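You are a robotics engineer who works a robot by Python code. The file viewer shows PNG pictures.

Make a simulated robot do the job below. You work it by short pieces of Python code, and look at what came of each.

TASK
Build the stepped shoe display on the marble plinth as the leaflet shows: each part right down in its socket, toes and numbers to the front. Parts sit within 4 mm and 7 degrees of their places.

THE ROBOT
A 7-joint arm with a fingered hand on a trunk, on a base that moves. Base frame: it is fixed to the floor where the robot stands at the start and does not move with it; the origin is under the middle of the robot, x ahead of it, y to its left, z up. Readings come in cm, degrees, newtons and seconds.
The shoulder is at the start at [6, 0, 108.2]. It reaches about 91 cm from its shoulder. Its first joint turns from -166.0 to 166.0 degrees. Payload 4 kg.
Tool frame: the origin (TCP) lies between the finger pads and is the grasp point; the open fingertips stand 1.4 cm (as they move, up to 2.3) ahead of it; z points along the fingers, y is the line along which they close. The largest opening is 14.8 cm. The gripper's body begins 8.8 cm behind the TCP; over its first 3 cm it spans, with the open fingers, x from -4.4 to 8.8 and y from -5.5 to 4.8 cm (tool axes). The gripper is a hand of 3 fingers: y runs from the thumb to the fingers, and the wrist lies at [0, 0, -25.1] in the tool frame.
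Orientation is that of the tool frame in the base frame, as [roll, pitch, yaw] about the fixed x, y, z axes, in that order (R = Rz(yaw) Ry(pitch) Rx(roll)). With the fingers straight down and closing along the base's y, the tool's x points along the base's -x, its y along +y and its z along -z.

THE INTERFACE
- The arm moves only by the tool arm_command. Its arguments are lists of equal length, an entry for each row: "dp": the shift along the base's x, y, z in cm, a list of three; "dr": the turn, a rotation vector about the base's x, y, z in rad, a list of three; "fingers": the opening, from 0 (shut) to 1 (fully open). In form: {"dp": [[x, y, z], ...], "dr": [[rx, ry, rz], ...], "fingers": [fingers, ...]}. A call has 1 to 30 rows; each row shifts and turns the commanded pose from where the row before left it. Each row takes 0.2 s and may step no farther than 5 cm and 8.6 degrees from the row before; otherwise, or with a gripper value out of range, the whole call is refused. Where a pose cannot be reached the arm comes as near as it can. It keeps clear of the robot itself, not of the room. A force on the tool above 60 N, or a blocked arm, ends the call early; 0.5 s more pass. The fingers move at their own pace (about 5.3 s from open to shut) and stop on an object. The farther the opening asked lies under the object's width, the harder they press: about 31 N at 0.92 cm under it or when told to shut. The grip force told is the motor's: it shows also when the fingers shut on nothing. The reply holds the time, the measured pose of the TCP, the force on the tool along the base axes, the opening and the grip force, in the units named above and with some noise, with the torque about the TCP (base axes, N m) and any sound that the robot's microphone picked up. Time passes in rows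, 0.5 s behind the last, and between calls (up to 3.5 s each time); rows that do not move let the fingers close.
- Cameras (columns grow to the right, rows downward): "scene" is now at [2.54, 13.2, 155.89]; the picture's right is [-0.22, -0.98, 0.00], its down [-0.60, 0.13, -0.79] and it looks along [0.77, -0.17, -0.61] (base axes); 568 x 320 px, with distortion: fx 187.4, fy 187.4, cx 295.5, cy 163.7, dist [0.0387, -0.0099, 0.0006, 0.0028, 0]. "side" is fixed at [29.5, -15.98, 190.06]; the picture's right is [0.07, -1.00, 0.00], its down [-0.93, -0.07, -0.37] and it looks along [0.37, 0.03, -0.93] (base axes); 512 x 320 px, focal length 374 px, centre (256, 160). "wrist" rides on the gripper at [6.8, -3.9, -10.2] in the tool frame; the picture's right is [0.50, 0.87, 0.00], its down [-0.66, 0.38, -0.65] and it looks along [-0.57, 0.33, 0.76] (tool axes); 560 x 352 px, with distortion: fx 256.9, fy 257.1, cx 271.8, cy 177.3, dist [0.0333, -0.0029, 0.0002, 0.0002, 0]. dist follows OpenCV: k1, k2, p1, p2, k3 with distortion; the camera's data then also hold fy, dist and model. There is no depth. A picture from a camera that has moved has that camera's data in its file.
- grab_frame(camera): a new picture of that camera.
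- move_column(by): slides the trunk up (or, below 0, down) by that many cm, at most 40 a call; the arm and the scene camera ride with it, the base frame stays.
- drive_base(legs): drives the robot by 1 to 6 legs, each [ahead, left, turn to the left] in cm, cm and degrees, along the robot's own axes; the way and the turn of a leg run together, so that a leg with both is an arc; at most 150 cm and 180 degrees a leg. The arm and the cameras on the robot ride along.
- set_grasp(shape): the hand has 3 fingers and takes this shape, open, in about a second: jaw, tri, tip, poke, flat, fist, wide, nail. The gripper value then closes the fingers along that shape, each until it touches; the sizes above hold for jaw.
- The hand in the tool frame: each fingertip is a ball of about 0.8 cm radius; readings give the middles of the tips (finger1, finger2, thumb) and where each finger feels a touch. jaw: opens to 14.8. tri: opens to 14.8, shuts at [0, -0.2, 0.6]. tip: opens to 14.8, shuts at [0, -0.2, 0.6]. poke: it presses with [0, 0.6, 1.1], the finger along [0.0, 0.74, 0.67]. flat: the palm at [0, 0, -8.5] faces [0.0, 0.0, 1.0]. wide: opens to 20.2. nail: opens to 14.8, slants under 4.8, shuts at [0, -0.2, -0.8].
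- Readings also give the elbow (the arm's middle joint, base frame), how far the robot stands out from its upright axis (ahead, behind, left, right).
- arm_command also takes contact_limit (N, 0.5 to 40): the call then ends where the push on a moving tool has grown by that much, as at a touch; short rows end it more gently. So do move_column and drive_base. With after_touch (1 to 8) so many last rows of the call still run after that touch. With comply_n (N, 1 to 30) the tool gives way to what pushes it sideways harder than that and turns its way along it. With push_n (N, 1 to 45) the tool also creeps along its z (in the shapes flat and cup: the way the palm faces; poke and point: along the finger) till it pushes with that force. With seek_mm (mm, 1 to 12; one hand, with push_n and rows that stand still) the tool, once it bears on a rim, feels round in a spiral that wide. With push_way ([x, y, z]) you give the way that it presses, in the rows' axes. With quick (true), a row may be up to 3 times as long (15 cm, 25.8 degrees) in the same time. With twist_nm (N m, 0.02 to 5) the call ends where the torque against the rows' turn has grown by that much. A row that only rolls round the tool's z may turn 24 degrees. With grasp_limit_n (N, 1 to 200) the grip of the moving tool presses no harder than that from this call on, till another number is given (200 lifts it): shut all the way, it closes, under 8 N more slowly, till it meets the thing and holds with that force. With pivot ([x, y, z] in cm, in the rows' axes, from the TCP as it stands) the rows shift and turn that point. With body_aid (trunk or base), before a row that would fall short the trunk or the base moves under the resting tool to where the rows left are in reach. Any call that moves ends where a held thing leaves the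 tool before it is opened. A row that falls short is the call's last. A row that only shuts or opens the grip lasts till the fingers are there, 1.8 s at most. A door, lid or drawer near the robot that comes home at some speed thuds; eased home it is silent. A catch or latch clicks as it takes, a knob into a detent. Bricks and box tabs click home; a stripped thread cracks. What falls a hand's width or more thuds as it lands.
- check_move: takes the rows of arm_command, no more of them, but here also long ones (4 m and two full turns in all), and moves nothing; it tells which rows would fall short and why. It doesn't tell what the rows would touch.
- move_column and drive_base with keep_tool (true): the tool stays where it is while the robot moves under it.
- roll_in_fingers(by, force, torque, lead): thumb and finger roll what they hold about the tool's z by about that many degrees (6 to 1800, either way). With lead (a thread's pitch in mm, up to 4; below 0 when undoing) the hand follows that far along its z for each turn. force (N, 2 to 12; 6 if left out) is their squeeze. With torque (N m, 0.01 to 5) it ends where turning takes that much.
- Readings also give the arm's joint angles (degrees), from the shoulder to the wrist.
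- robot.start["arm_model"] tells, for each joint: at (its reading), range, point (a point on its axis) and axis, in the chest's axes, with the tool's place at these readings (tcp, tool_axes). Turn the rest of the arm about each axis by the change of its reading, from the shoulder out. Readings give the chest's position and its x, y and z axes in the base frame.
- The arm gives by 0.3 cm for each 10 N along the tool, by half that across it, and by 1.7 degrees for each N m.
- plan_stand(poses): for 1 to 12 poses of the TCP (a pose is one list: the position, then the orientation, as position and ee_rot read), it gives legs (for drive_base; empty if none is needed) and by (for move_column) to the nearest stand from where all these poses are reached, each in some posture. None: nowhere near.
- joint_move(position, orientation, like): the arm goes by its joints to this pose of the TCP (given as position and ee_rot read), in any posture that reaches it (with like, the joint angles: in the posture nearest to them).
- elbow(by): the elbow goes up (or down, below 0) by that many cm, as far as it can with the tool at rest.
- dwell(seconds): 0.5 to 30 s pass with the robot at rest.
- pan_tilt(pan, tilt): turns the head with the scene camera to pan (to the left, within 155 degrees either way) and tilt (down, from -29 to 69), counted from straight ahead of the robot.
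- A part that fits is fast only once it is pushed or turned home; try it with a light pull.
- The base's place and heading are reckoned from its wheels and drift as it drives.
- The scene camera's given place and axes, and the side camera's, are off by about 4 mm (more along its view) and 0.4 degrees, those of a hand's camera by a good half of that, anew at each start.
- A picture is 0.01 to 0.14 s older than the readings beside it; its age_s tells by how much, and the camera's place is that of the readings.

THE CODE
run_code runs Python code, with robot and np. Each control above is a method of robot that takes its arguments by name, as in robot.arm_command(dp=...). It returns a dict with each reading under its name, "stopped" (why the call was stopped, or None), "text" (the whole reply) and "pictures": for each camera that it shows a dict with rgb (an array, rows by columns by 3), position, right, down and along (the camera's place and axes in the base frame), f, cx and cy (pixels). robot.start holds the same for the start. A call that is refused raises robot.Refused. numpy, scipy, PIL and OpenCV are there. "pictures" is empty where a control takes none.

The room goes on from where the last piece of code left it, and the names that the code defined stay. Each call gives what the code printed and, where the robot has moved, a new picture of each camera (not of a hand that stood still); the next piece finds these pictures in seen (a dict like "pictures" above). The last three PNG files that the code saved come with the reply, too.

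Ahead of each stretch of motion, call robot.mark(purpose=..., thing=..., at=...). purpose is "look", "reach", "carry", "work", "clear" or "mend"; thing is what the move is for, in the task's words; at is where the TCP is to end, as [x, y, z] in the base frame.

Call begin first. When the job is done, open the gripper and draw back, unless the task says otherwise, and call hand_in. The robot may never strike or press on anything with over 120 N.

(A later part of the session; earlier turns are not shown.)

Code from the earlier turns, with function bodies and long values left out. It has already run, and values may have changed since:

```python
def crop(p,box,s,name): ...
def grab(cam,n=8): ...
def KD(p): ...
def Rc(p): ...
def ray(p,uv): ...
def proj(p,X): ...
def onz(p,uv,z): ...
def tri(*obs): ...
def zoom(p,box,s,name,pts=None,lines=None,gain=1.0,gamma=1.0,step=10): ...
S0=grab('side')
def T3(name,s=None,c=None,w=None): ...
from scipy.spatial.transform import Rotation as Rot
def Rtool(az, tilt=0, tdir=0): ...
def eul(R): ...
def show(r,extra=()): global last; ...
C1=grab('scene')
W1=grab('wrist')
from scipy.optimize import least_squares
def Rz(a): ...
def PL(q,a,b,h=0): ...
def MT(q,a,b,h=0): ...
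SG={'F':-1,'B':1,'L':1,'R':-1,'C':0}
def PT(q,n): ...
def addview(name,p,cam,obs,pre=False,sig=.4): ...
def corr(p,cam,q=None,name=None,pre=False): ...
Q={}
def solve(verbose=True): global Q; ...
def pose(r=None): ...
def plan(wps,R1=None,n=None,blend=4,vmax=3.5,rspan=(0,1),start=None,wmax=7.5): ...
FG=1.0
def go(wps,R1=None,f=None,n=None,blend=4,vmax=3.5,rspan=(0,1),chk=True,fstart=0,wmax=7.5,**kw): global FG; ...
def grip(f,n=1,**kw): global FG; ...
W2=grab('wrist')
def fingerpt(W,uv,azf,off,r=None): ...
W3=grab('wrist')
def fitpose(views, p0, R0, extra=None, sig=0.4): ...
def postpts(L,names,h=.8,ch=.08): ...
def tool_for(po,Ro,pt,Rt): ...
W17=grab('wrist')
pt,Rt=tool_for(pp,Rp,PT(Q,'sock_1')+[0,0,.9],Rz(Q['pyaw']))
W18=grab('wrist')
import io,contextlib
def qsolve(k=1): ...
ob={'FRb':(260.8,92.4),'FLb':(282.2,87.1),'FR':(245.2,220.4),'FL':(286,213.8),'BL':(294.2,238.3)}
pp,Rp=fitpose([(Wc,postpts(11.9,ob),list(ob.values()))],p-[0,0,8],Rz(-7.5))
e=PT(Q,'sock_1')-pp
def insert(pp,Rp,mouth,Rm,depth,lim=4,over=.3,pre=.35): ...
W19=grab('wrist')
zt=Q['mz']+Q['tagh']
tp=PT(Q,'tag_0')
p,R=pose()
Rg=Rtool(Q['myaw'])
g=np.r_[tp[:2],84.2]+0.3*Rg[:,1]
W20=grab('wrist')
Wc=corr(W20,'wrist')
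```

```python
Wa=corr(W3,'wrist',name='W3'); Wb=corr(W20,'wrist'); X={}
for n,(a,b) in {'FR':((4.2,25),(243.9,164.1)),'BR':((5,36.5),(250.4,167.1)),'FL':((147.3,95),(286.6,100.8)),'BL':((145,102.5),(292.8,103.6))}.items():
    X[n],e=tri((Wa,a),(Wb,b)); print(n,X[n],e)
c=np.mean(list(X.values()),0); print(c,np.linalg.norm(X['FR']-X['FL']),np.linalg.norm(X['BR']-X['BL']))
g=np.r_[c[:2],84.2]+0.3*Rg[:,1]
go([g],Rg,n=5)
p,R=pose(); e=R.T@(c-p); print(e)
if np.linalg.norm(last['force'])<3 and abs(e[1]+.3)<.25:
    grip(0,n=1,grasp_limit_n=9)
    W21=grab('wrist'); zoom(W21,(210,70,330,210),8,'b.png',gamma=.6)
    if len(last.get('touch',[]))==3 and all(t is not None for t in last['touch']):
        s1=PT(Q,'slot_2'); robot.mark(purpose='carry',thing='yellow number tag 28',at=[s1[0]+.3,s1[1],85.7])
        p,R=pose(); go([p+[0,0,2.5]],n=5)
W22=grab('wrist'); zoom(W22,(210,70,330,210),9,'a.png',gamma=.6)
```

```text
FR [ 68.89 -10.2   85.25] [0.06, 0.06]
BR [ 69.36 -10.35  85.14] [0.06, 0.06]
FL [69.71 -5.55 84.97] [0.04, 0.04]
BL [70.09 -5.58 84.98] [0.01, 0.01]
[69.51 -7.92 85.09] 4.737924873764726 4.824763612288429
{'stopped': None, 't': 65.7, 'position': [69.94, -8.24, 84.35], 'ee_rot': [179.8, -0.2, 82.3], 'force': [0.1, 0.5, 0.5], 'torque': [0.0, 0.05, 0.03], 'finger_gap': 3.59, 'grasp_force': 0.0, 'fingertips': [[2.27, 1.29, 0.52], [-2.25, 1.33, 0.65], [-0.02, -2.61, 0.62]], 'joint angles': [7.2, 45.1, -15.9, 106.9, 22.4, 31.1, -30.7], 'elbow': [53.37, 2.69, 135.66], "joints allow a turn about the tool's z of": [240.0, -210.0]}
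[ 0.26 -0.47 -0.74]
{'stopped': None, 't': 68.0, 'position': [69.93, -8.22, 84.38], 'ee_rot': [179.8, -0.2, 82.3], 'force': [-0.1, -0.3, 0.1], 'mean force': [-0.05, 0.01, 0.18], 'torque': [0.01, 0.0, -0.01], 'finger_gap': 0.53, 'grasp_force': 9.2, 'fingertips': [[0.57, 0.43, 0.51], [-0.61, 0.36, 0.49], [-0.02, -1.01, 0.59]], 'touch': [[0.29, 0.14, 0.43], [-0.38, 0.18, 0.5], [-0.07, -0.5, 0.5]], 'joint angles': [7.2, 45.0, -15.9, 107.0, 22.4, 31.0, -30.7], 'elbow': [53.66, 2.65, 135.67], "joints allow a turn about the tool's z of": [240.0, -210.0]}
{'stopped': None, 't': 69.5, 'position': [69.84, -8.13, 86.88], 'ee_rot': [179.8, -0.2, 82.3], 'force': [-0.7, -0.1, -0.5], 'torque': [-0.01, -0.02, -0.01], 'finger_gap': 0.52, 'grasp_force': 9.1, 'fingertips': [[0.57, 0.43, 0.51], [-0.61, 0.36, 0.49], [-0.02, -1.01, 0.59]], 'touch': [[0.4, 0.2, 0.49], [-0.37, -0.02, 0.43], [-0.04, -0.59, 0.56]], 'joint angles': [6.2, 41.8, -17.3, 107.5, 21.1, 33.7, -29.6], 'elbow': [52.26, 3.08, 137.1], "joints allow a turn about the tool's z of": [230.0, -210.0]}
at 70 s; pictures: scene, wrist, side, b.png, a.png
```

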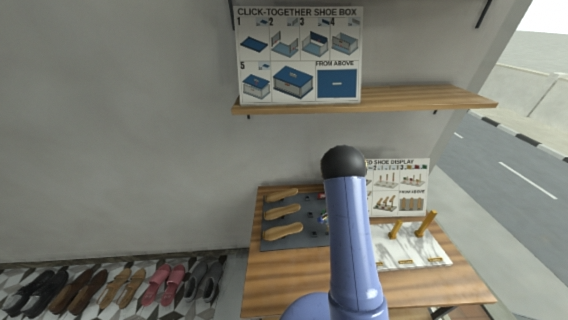

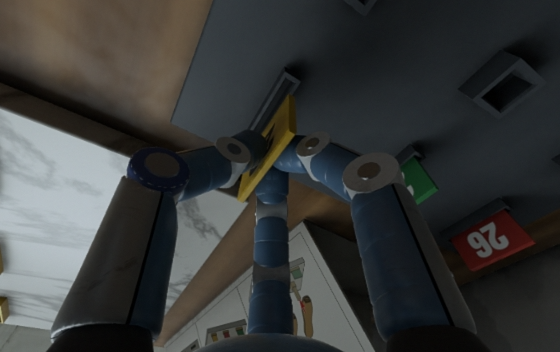

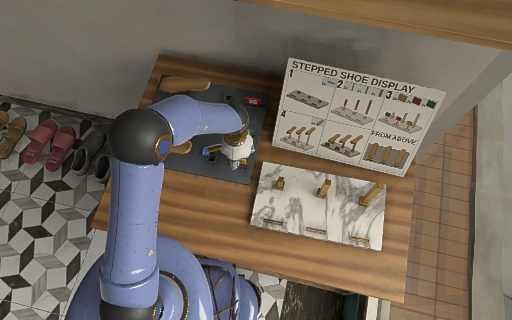

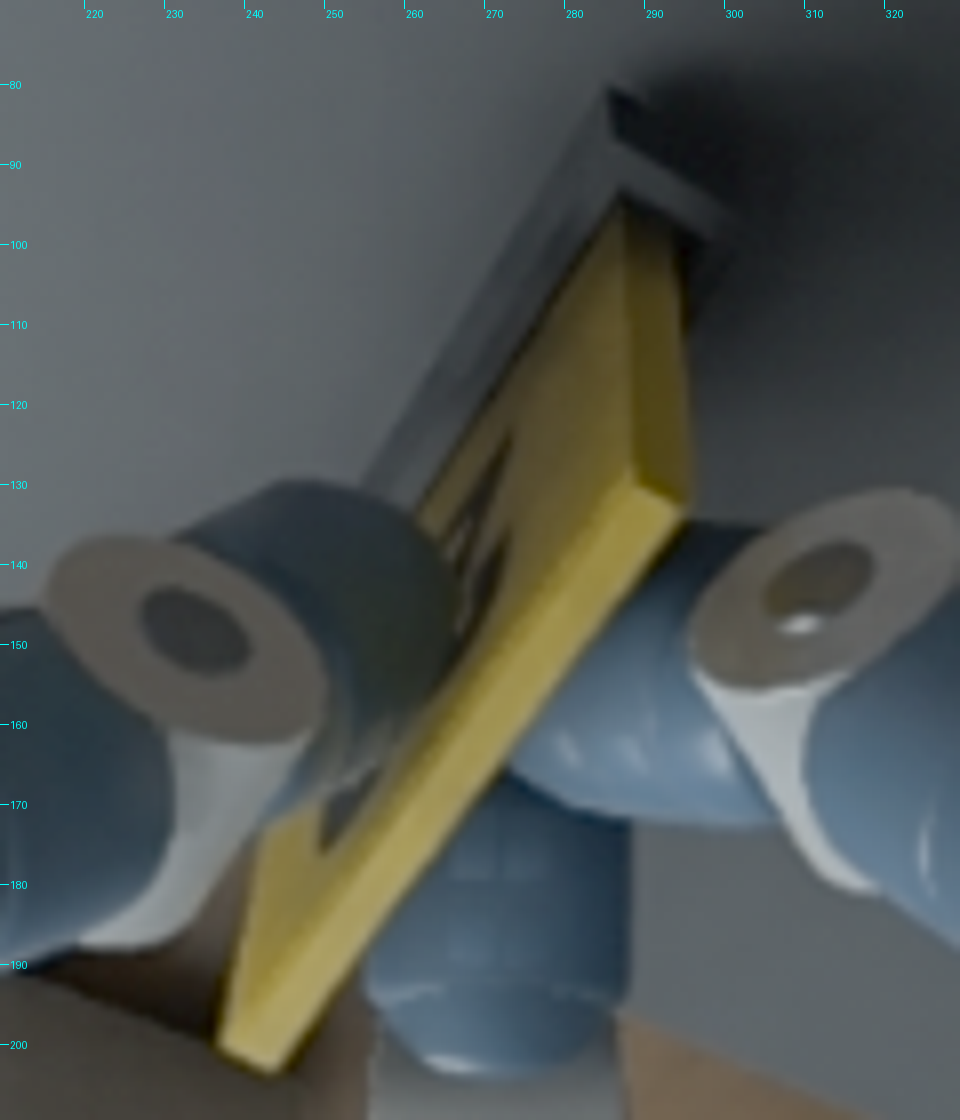

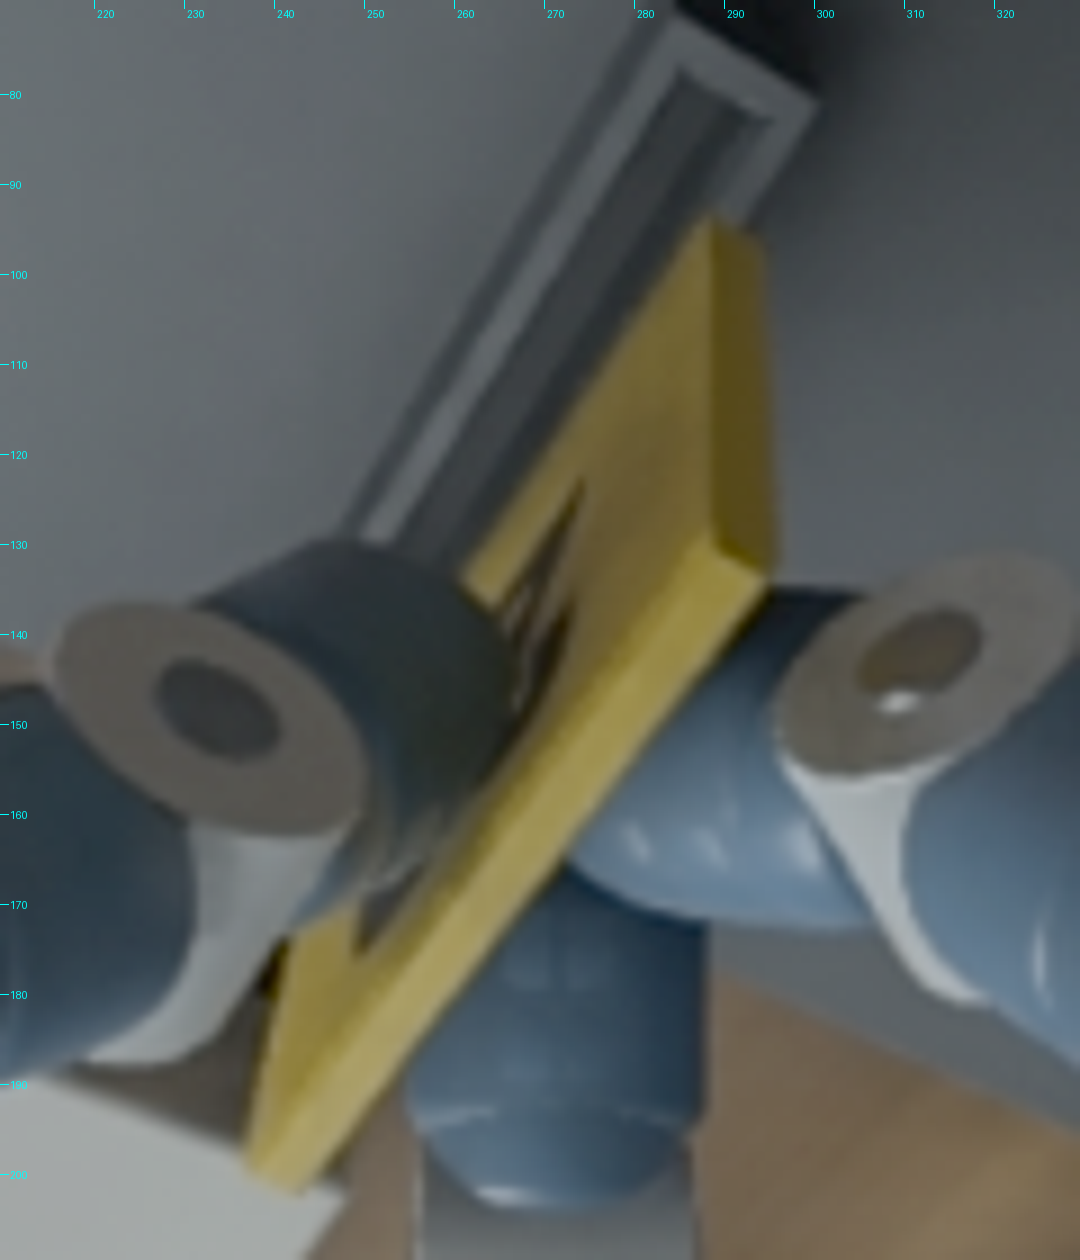

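```python
def fit2(W,pts,edges,p0,R0,extra=None,sig=.4):
    # pts: [(model point, uv)], edges: [(model A, model B, uv)]
    def res(x):
        R=Rot.from_rotvec(x[3:]).as_matrix()@R0; p=p0+x[:3]; out=[]
        if pts: out.append((proj(W,p+np.array([m for m,_ in pts])@R.T)-np.array([u for _,u in pts])).ravel()/sig)
        for A,B,uv in edges:
            a,b=proj(W,p+np.array([A,B])@R.T); t=(b-a)/np.linalg.norm(b-a); d=np.array(uv)-a
            out.append([(t[0]*d[1]-t[1]*d[0])/sig])
        if extra: out.append(np.atleast_1d(extra(p,R)))
        return np.concatenate(out)
    s=least_squares(res,np.zeros(6)); sd=np.sqrt(np.diag(np.linalg.inv(s.jac.T@s.jac)))
    p,R=p0+s.x[:3],Rot.from_rotvec(s.x[3:]).as_matrix()@R0
    print('res',s.fun*sig,'sd',sd[:3],np.degrees(sd[3:])); print('  pose',p,Rot.from_matrix(R).as_euler('xyz',degrees=True))
    return p,R
TW,TT,TH=2.48,.2,4.2
def tg(n): return [SG[n[0]]*TT,SG[n[1]]*TW,0 if n.endswith('b') else TH]
def fittag(W,ob,ed,extra=None):
    p,R=pose(); pp,Rp=fit2(W,[(tg(n),uv) for n,uv in ob.items()],[(tg(a),tg(b),uv) for a,b,uv in ed],p-[0,0,3.5],Rz(-7.5),extra)
    print('  in tool',R.T@(pp-p)); return pp,Rp
ob={'FL':(288.5,129.3),'BL':(296,133.3),'FR':(236.3,199),'BR':(243.4,202.7),'FLb':(288.3,92.6),'BLb':(294.3,96)}
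ed=[('FLb','FRb',(260.3,133.5)),('FR','FRb',(241.8,172.5))]
for TW,TH in ((2.5,4.2),(2.5,4.4),(2.45,4.3),(2.47,4.2)):
    pp,Rp=fittag(corr(W22,'wrist'),ob,ed)
p,R=pose(); print('expected bottom z',Q['mz']+2.5)
pt,Rt=tool_for(pp,Rp,PT(Q,'slot_2')+[0,0,1.2],Rz(Q['pyaw'])); print(pt,eul(Rt))
```

```text
res [ 0.02 -0.22  0.21  0.3   0.04  0.28 -0.46 -0.42 -0.16 -0.28 -0.2   0.14
  0.21 -0.39] sd [0.01 0.03 0.04] [0.24 0.23 0.2 ]
  pose [69.62 -8.26 83.14] [-0.11 -3.2  -9.04]
  in tool [-0.17 -0.21  3.74]
res [ 0.08 -0.22  0.17  0.31  0.02  0.26 -0.53 -0.4  -0.11 -0.26 -0.29  0.12
  0.17 -0.53] sd [0.02 0.03 0.04] [0.24 0.23 0.2 ]
  pose [69.68 -8.36 82.87] [-0.73 -3.65 -9.27]
  in tool [-0.27 -0.14  4.01]
res [-0.01 -0.27  0.24  0.35 -0.02  0.23 -0.43 -0.37 -0.16 -0.29 -0.21  0.17
  0.14 -0.49] sd [0.01 0.03 0.04] [0.24 0.23 0.2 ]
  pose [69.62 -8.21 83.16] [-0.7  -3.64 -9.24]
  in tool [-0.12 -0.22  3.72]
res [-0.02 -0.25  0.24  0.32  0.01  0.26 -0.42 -0.39 -0.17 -0.29 -0.18  0.16
  0.18 -0.41] sd [0.01 0.03 0.04] [0.24 0.23 0.2 ]
  pose [69.61 -8.2  83.23] [-0.27 -3.32 -9.09]
  in tool [-0.11 -0.24  3.65]
expected bottom z 83.32145763250269
[ 49.37 -44.48  87.98] [np.float64(-176.8836260793609), np.float64(-0.5519854193824728), np.float64(83.95392669010099)]
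at 70 s; pictures: none, as the robot has not moved
```

```python
TW,TH=2.46,4.17
pp,Rp=fittag(corr(W22,'wrist'),ob,ed)
pt,Rt=tool_for(pp,Rp,PT(Q,'slot_2')+[0,0,1.2],Rz(Q['pyaw'])); print(pt,eul(Rt))
go([[p[0]-2,p[1]-.5,90.5],[53.5,-16,91],[pt[0],pt[1],90.5],pt],Rt,n=24,blend=[3,7,2.2],rspan=(.1,.9))
W23=grab('wrist');S23=grab('side');C23=grab('scene'); r23=last
Wc=corr(W23,'wrist')
zoom(W23,(220,65,320,210),10,'a.png',gamma=.65,pts=proj(Wc,[PT(Q,n) for n in ('slot_2_FL','slot_2_BL','slot_2_FLb','slot_2_BLb','slot_2_FR')]))
```

```text
res [-0.04 -0.25  0.25  0.33 -0.    0.25 -0.4  -0.39 -0.19 -0.29 -0.16  0.18
  0.17 -0.4 ] sd [0.01 0.03 0.04] [0.24 0.23 0.2 ]
  pose [69.59 -8.16 83.31] [-0.23 -3.3  -9.07]
  in tool [-0.07 -0.26  3.57]
[ 49.38 -44.51  87.91] [np.float64(-176.90904201024924), np.float64(-0.5079265001172489), np.float64(83.93477239639076)]
{'stopped': None, 't': 74.8, 'position': [49.46, -44.58, 87.74], 'ee_rot': [-176.6, -0.4, 83.8], 'force': [0.9, 0.4, -0.9], 'torque': [0.0, 0.01, 0.02], 'finger_gap': 0.41, 'grasp_force': 9.1, 'fingertips': [[0.55, 0.28, 0.5], [-0.73, 0.27, 0.55], [0.07, -1.18, 0.63]], 'touch': [[0.51, -0.12, 0.63], [-0.51, -0.06, 0.59], [-0.03, -0.63, 0.57]], 'joint angles': [53.6, 56.8, -20.7, 74.3, 18.0, 54.1, -70.7], 'elbow': [44.1, -17.98, 129.68], "joints allow a turn about the tool's z of": [270.0, -140.0]}
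at 75 s; pictures: scene, wrist, side, a.png
```

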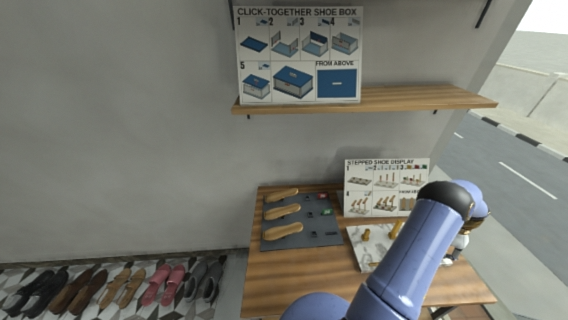

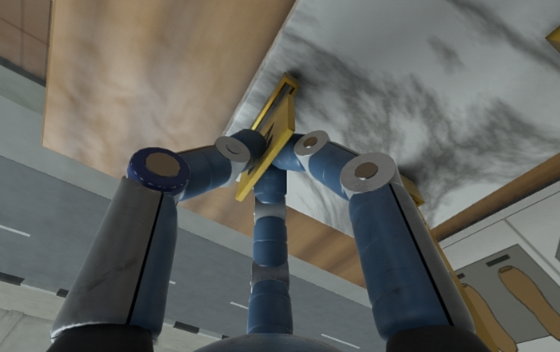

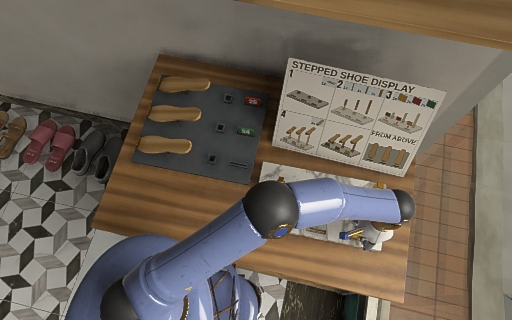

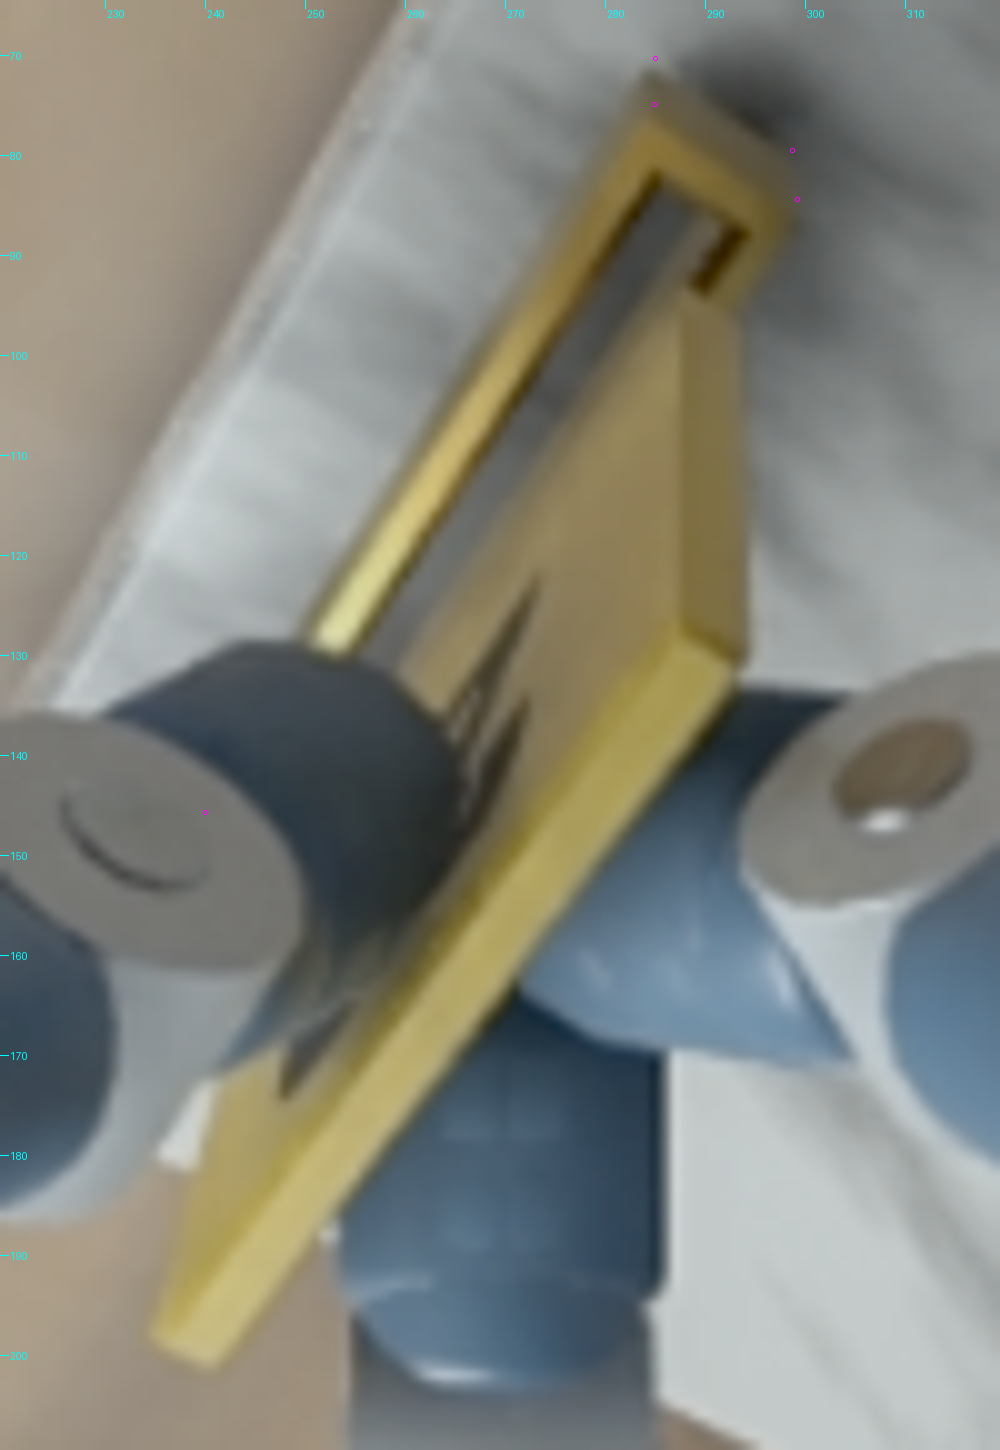

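```python
addview('W23',W23,'wrist',{'slot_2_FL':(284,75.8),'slot_2_BL':(299,86),'slot_2_FLb':(284.7,71)})
qsolve()
print({k:round(Q[k],2) for k in ('ta','th','tlw','tla','pyaw','pz')},PT(Q,'slot_2'))
Wc=corr(W23,'wrist',name='W23')
def inPL(X): return Rz(-Q['pyaw'])@(np.array(X)-PL(Q,0,0))
zt=Q['pz']+Q['th']
for uv in ((285.2,81.2),(294.5,87.3),(254.8,129),(250.5,127.8)): print(inPL(onz(Wc,uv,zt))-inPL(PT(Q,'slot_2')))
ob={'FL':(287.4,127.2),'BL':(294.6,131.2),'FR':(234.3,198.3),'BR':(241.3,201.8),'FLb':(287.5,92.6),'BLb':(293.6,96)}
ed=[('FLb','FRb',(259.5,131.5)),('FR','FRb',(239.3,180))]
pp,Rp=fittag(Wc,ob,ed); print(inPL(pp)-inPL(PT(Q,'slot_2')))
```

```text
W23 rms 0.22 {}
{'ta': np.float64(-8.12), 'th': np.float64(0.87), 'tlw': np.float64(2.79), 'tla': np.float64(0.51), 'pyaw': np.float64(-7.41), 'pz': np.float64(82.29)} [ 48.92 -44.52  83.15]
[-0.3   2.57  0.  ]
[0.34 2.57 0.  ]
[-0.29 -1.05  0.  ]
[-0.57 -1.13  0.  ]
res [-0.17 -0.27  0.41  0.45  0.13  0.06 -0.14 -0.27 -0.27 -0.48 -0.38  0.05
  1.02  0.45] sd [0.01 0.03 0.04] [0.24 0.24 0.2 ]
  pose [ 49.02 -44.55  84.27] [-0.9  -0.56 -7.81]
  in tool [-0.04 -0.23  3.49]
[ 0.11 -0.02  1.11]
at 75 s; pictures: none, as the robot has not moved
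```

```python
p,R=pose(); pt,Rt=tool_for(pp,Rp,PT(Q,'slot_2')+[0.02,0,.3],Rz(Q['pyaw'])); print(pt-p)
go([pt],Rt,n=3)
W24=grab('wrist'); r24=last
zoom(W24,(250,65,310,140),16,'a.png',gamma=.8,gain=1.4)
zoom(W24,(225,165,265,210),14,'b.png',gamma=.8,gain=1.2)
```

```text
[-0.06 -0.03 -0.82]
{'stopped': None, 't': 75.7, 'position': [49.4, -44.52, 87.09], 'ee_rot': [-176.3, -1.5, 84.3], 'force': [-0.5, -1.0, 0.7], 'torque': [0.01, 0.0, 0.01], 'finger_gap': 0.41, 'grasp_force': 8.9, 'fingertips': [[0.55, 0.28, 0.5], [-0.73, 0.27, 0.55], [0.07, -1.18, 0.63]], 'touch': [[0.46, -0.05, 0.62], [-0.54, -0.14, 0.65], [-0.09, -0.7, 0.62]], 'joint angles': [54.2, 58.2, -20.3, 72.6, 17.9, 55.4, -71.1], 'elbow': [44.19, -18.35, 128.91], "joints allow a turn about the tool's z of": [260.0, -140.0]}
at 76 s; pictures: scene, wrist, side, a.png, b.png
```

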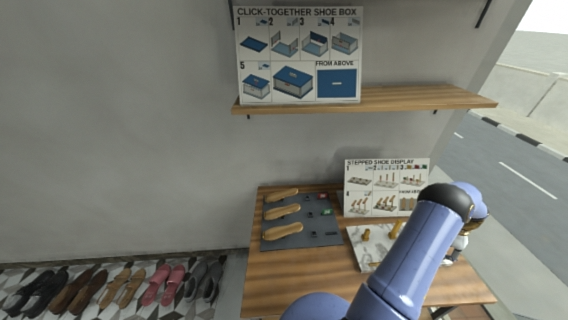

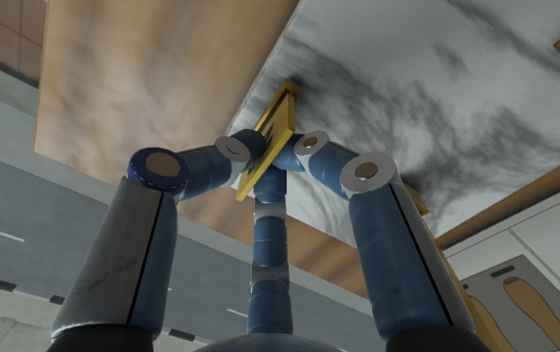

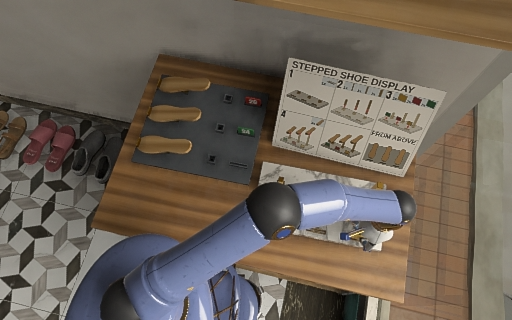

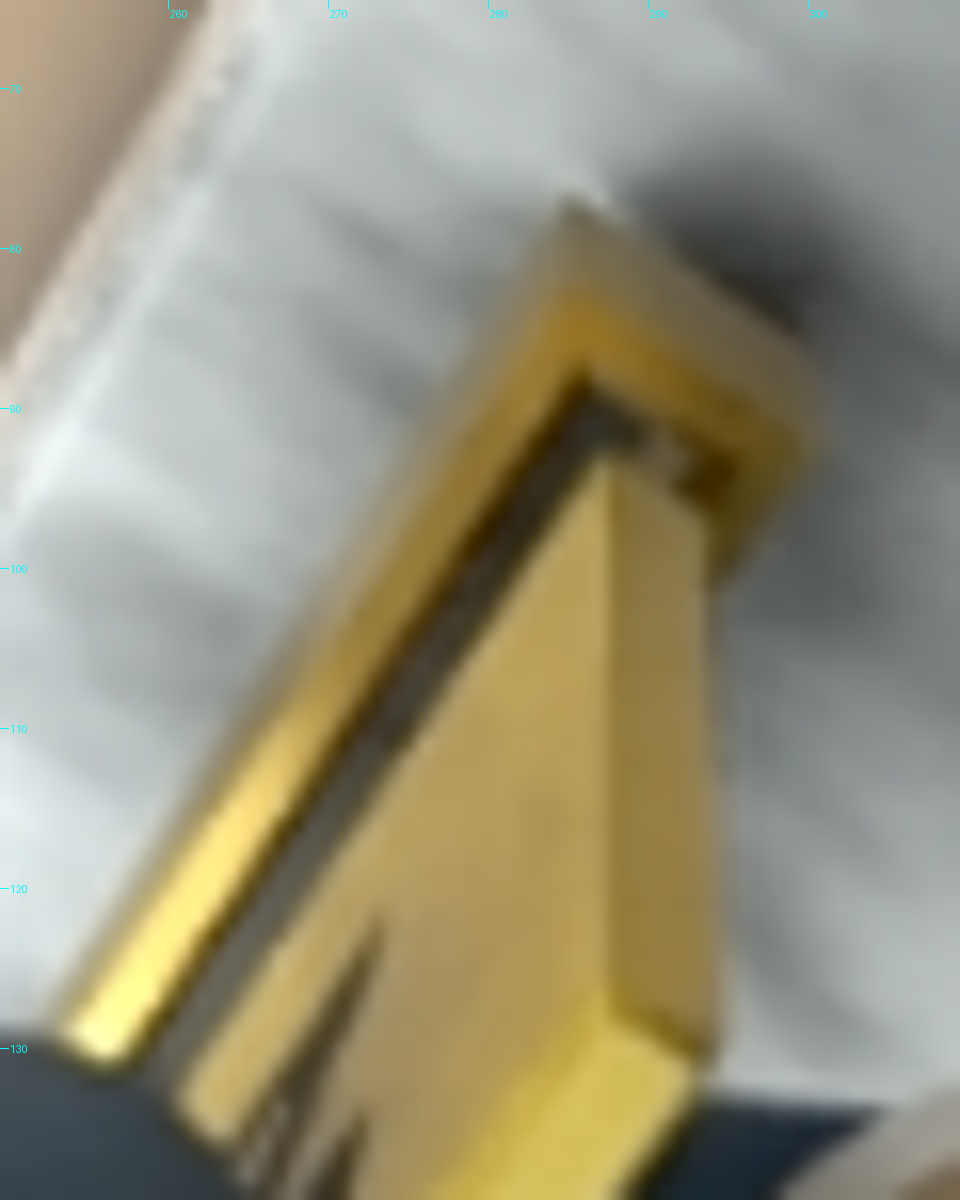

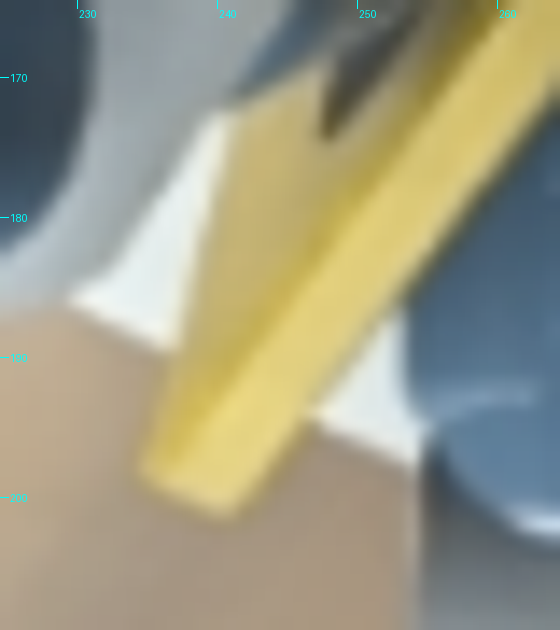

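```python
dp=[[0,0,-.33]]*3+[[0,0,-.2]]*3
r=robot.arm_command(dp=dp,dr=[[0,0,0]]*len(dp),fingers=[FG]*len(dp),contact_limit=3); show(r)
print('expected z',Q['pz']+3.52)
W25=grab('wrist'); zoom(W25,(220,70,320,210),9,'a.png',gamma=.8,gain=1.3)
```

```text
{'stopped': "stopped in row 6: the force on the tool changed by as much as was asked; the commanded pose now lies on the row's line, as far along as the tool got", 't': 77.4, 'position': [49.45, -44.51, 85.81], 'ee_rot': [-176.3, -1.5, 84.3], 'force': [-0.6, -0.2, 1.7], 'torque': [-0.01, 0.02, 0.0], 'finger_gap': 0.42, 'grasp_force': 8.6, 'fingertips': [[0.55, 0.28, 0.5], [-0.73, 0.27, 0.55], [0.0, -1.08, 0.63]], 'touch': [[0.53, -0.06, 0.65], [-0.54, -0.08, 0.53], [0.01, -0.6, 0.55]], 'joint angles': [54.4, 59.6, -19.9, 72.4, 18.1, 54.2, -71.1], 'elbow': [44.58, -18.45, 128.08], "joints allow a turn about the tool's z of": [260.0, -140.0], 'stopped in row 6': "the force on the tool changed by as much as was asked; the commanded pose now lies on the row's line, as far along as the tool got"}
expected z 85.80651503308383
at 77 s; pictures: scene, wrist, side, a.png
```

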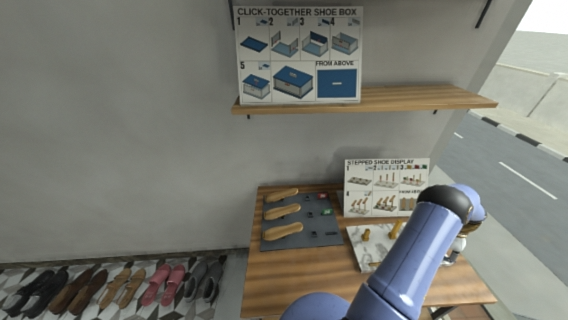

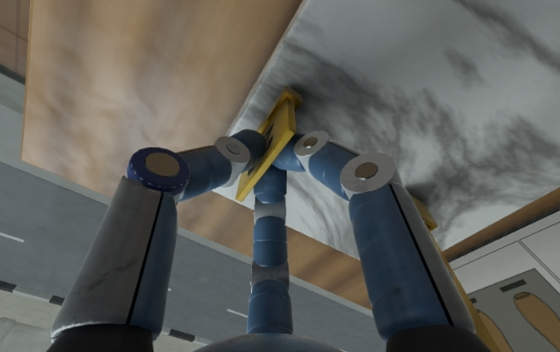

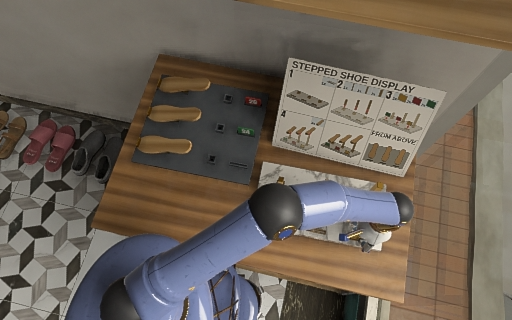

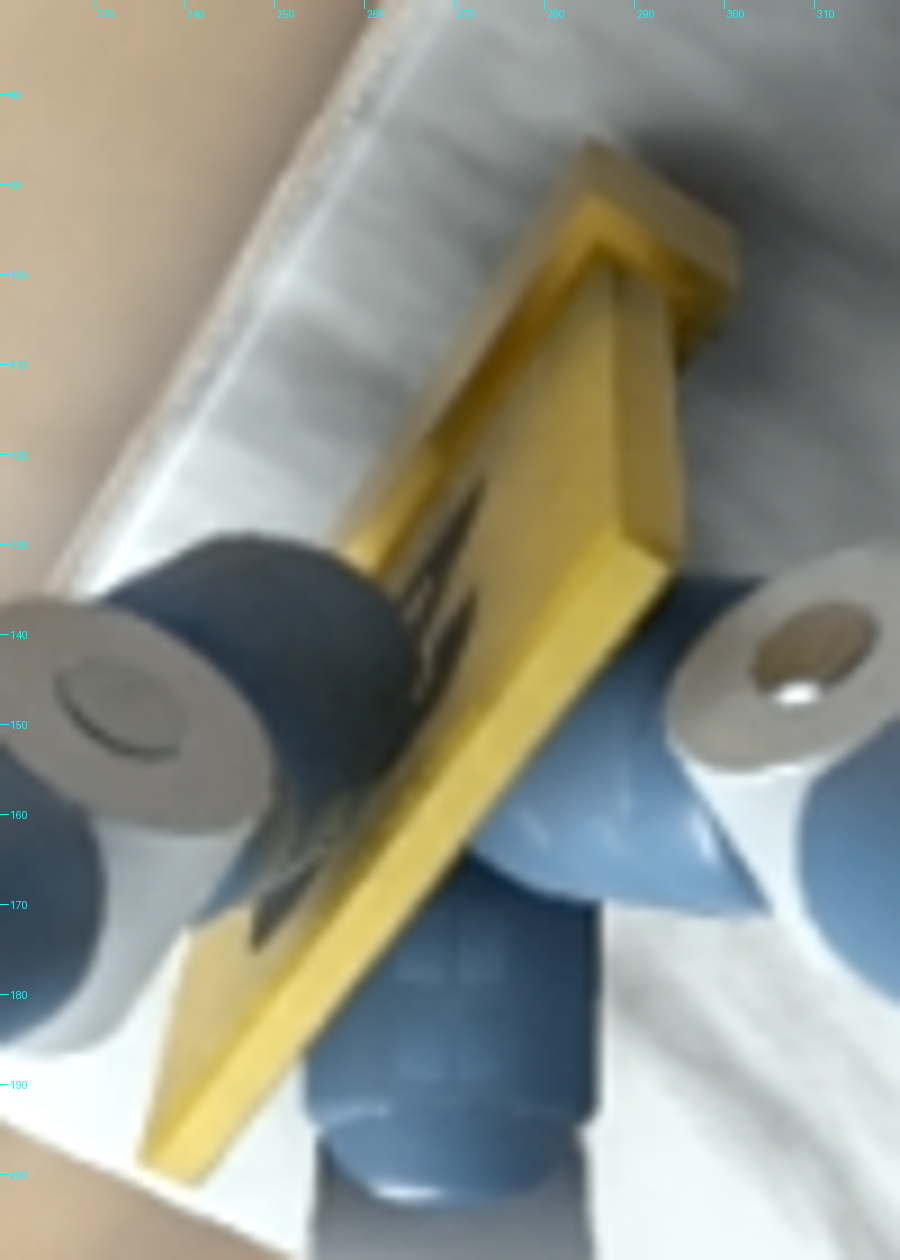

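```python
p,R=pose()
robot.mark(purpose='clear',thing='yellow number tag 28',at=[p[0],p[1],95])
grip(3.6/14.8)
W26=grab('wrist'); zoom(W26,(220,70,320,210),8,'a.png',gamma=.8,gain=1.3)
Sc=corr(S0,'side')
print('TL',tri((Sc,(288.7,57.3)),(corr(C1,'scene',name='C1'),(344,159.5))))
print('BL',tri((Sc,(271.5,145)),(corr(W1,'wrist',name='W1'),(136.5,134.5)),(corr(W2,'wrist',name='W2'),(13.5,64))))
tp=PT(Q,'tag_2'); Rg=Rtool(Q['myaw'],4,Q['myaw']); g=np.r_[tp[:2],84.3]+0.3*Rg[:,1]; print(tp,g)
wp=[[p[0],p[1],100],[73,-9,97],[88,-8.8,91],[g[0]-.2,g[1],87.8]]
dp,dr,Pp=plan(wp+[g],Rg,30,[4,10,3,1],5,(.2,.8)); print(Pp)
print(robot.check_move(dp=dp.tolist(),dr=dr.tolist(),fingers=[FG]*len(dp))['text'])
```

```text
{'stopped': None, 't': 78.9, 'position': [49.46, -44.51, 85.76], 'ee_rot': [-176.2, -1.4, 84.3], 'force': [0.0, 0.2, 0.1], 'mean force': [-0.02, -0.33, 0.86], 'torque': [0.02, -0.03, -0.02], 'finger_gap': 3.47, 'grasp_force': 0.1, 'fingertips': [[2.17, 1.29, 0.55], [-2.21, 1.17, 0.6], [-0.01, -2.55, 0.63]], 'joint angles': [54.4, 59.6, -19.9, 72.4, 18.1, 54.2, -71.1], 'elbow': [44.58, -18.45, 128.08], "joints allow a turn about the tool's z of": [260.0, -140.0]}
TL (array([ 92.41, -20.83, 105.83]), [0.07, 0.07])
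BL (array([ 77.35, -18.03,  80.26]), [0.08, 0.07, 0.04])
[ 91.29 -11.05  85.01] [ 91.58 -11.09  84.32]
[[ 49.46 -44.51  85.76]
 [ 49.46 -44.51  85.97]
 [ 49.46 -44.51  86.62]
 [ 49.46 -44.51  87.68]
 [ 49.46 -44.51  89.15]
 [ 49.46 -44.51  91.02]
 [ 49.45 -44.51  93.25]
 [ 49.45 -44.51  95.83]
 [ 49.84 -43.92  98.6 ]
 [ 51.41 -41.55  99.73]
 [ 53.31 -38.68  99.51]
 [ 55.33 -35.64  99.25]
 [ 57.44 -32.46  98.98]
 [ 59.63 -29.16  98.7 ]
 [ 61.87 -25.79  98.42]
 [ 64.13 -22.38  98.13]
 [ 66.39 -18.97  97.84]
 [ 68.68 -15.65  97.52]
 [ 71.33 -12.75  96.99]
 [ 74.35 -10.55  96.18]
 [ 77.59  -9.27  95.1 ]
 [ 80.78  -8.9   93.89]
 [ 83.74  -8.86  92.7 ]
 [ 86.42  -8.88  91.58]
 [ 88.6   -9.37  90.3 ]
 [ 90.15 -10.26  88.97]
 [ 91.25 -10.99  87.67]
 [ 91.47 -11.09  86.24]
 [ 91.53 -11.09  85.18]
 [ 91.57 -11.09  84.54]
 [ 91.58 -11.09  84.32]]
every row is in reach
fingertips at the last pose, as now bent (base frame): [[93.2, -9.1, 83.9], [92.5, -13.4, 83.9], [89.0, -10.7, 83.7]]
at 79 s; pictures: scene, wrist, side, a.png
```

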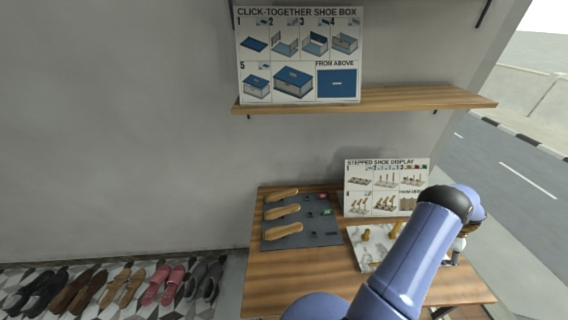

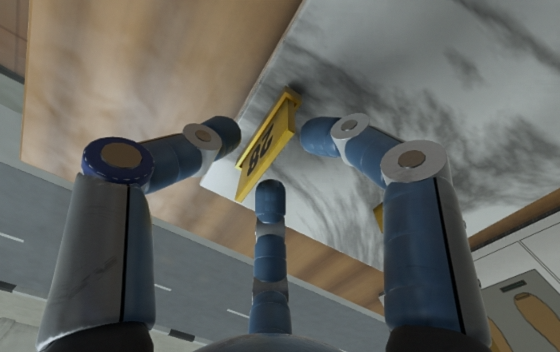

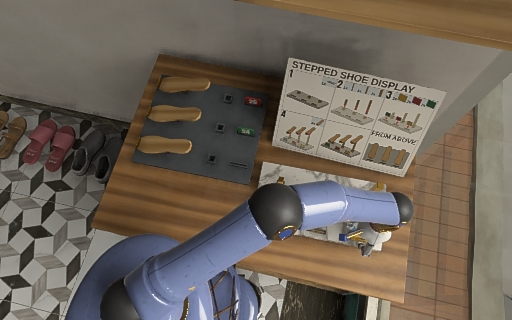

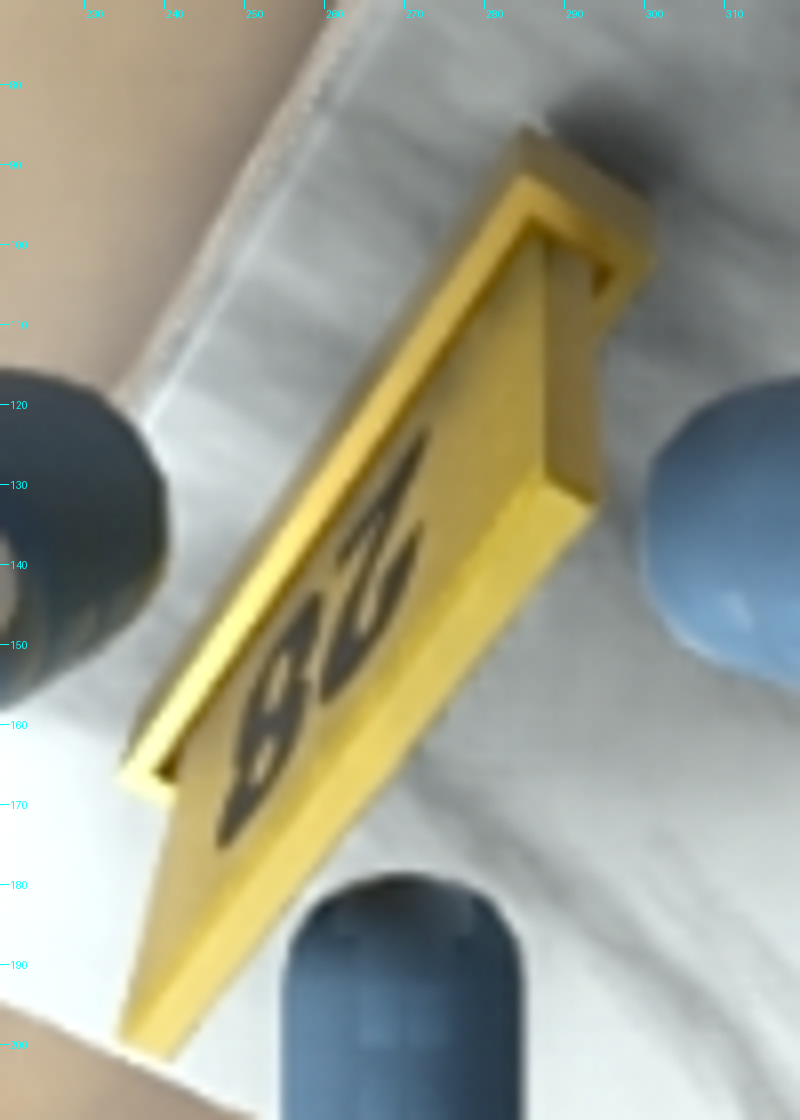

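```python
addview('W26',W26,'wrist',{'slot_2_FL':(285,91),'slot_2_BL':(301.6,101.4),'slot_2_FLb':(285.4,84.6),'slot_2_FR':(233.8,166.6)})
qsolve()
robot.mark(purpose='reach',thing='red number tag 26',at=g.tolist())
go(wp,Rg,n=29,blend=[4,10,3],vmax=4.5,rspan=(.2,.8))
W27=grab('wrist');S27=grab('side');C27=grab('scene'); r27=last
Wc=corr(W27,'wrist')
zoom(W27,(220,50,320,175),10,'a.png',gamma=.55,pts=proj(Wc,[PT(Q,n) for n in ('tag_2_CL','tag_2_CR')]))
```

```text
W26 rms 0.28 {}
{'stopped': None, 't': 85.0, 'position': [91.36, -11.11, 87.75], 'ee_rot': [176.2, 0.1, 82.2], 'force': [0.2, -0.6, 0.1], 'torque': [0.0, 0.01, 0.02], 'finger_gap': 3.54, 'grasp_force': 0.1, 'fingertips': [[2.17, 1.29, 0.55], [-2.19, 1.24, 0.6], [-0.01, -2.55, 0.63]], 'joint angles': [11.1, 72.8, -15.2, 38.7, 16.4, 66.0, -14.0], 'elbow': [59.68, -0.15, 120.52], "joints allow a turn about the tool's z of": [190.0, -170.0]}
at 85 s; pictures: scene, wrist, side, a.png
```

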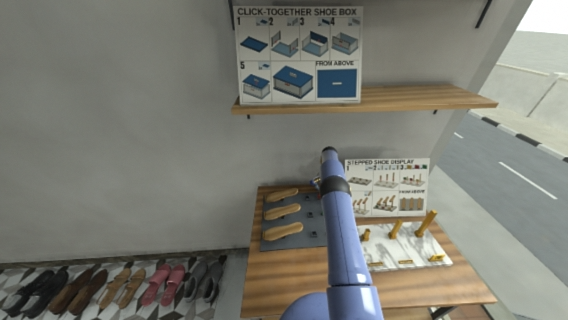

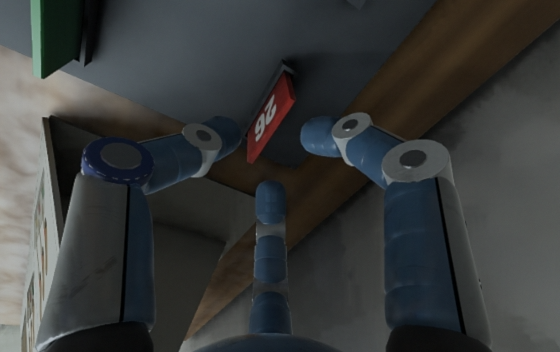

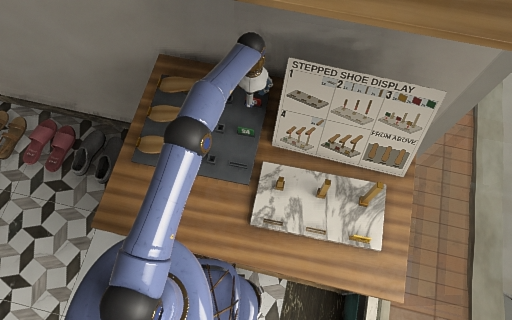

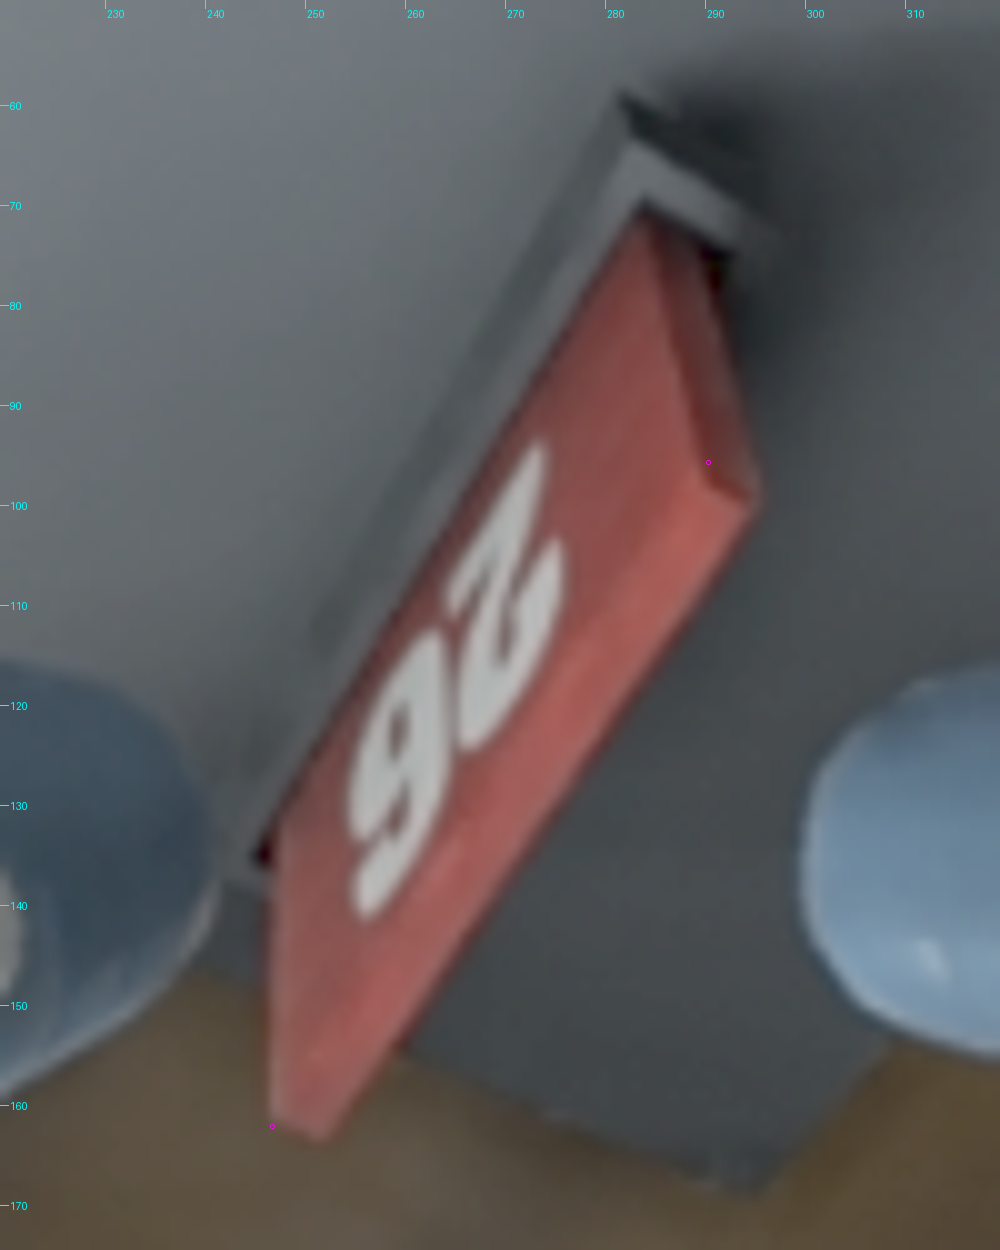

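```python
c=np.mean([onz(Wc,uv,85.0) for uv in ((289.6,96.8),(296,100),(246.2,161),(252.3,163.9))],0); print(c)
print([onz(Wc,uv,81.62) for uv in ((284,69),(293.3,75),(244.3,135))])
g=np.r_[c[:2],84.3]+0.33*Rg[:,1]*[1,1,0]
go([g],Rg,n=5)
p,R=pose(); e=R.T@(c-[0,0,1.3]-p); print(e)
if np.linalg.norm(last['force'])<3 and abs(e[1]+.35)<.25:
    grip(0,n=1,grasp_limit_n=9)
    W28=grab('wrist'); zoom(W28,(210,70,330,210),8,'b.png',gamma=.5)
    if len(last.get('touch',[]))==3 and all(t is not None for t in last['touch']):
        s1=PT(Q,'slot_1'); robot.mark(purpose='carry',thing='red number tag 26',at=[s1[0]+.3,s1[1],85.8])
        p,R=pose(); go([p+[0,0,2.5]],n=5)
W29=grab('wrist'); zoom(W29,(220,70,320,210),10,'a.png',gamma=.5)
```

```text
[ 91.48 -11.09  85.  ]
[array([91.57, -8.44, 81.62]), array([92.27, -8.56, 81.62]), array([ 90.8 , -13.83,  81.62])]
{'stopped': None, 't': 86.5, 'position': [91.65, -11.2, 84.51], 'ee_rot': [175.7, 0.1, 82.3], 'force': [0.6, -0.2, 0.4], 'torque': [0.03, 0.0, 0.02], 'finger_gap': 3.54, 'grasp_force': 0.1, 'fingertips': [[2.17, 1.29, 0.55], [-2.19, 1.24, 0.6], [-0.01, -2.55, 0.63]], 'joint angles': [11.5, 76.9, -14.8, 36.1, 16.5, 63.9, -13.8], 'elbow': [60.5, -0.42, 118.29], "joints allow a turn about the tool's z of": [190.0, -170.0]}
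[ 0.08 -0.24  0.79]
{'stopped': None, 't': 88.6, 'position': [91.64, -11.19, 84.46], 'ee_rot': [175.7, 0.1, 82.3], 'force': [-0.6, 0.0, 0.5], 'mean force': [0.03, 0.0, -0.27], 'torque': [0.0, 0.0, -0.01], 'finger_gap': 0.68, 'grasp_force': 9.4, 'fingertips': [[0.48, 0.38, 0.54], [-0.63, 0.38, 0.51], [0.01, -1.08, 0.52]], 'touch': [[0.29, 0.04, 0.51], None, [0.08, -0.65, 0.44]], 'joint angles': [11.5, 77.0, -14.8, 36.1, 16.5, 63.9, -13.7], 'elbow': [60.42, -0.22, 118.08], "joints allow a turn about the tool's z of": [190.0, -170.0]}
at 89 s; pictures: scene, wrist, side, b.png, a.png
```

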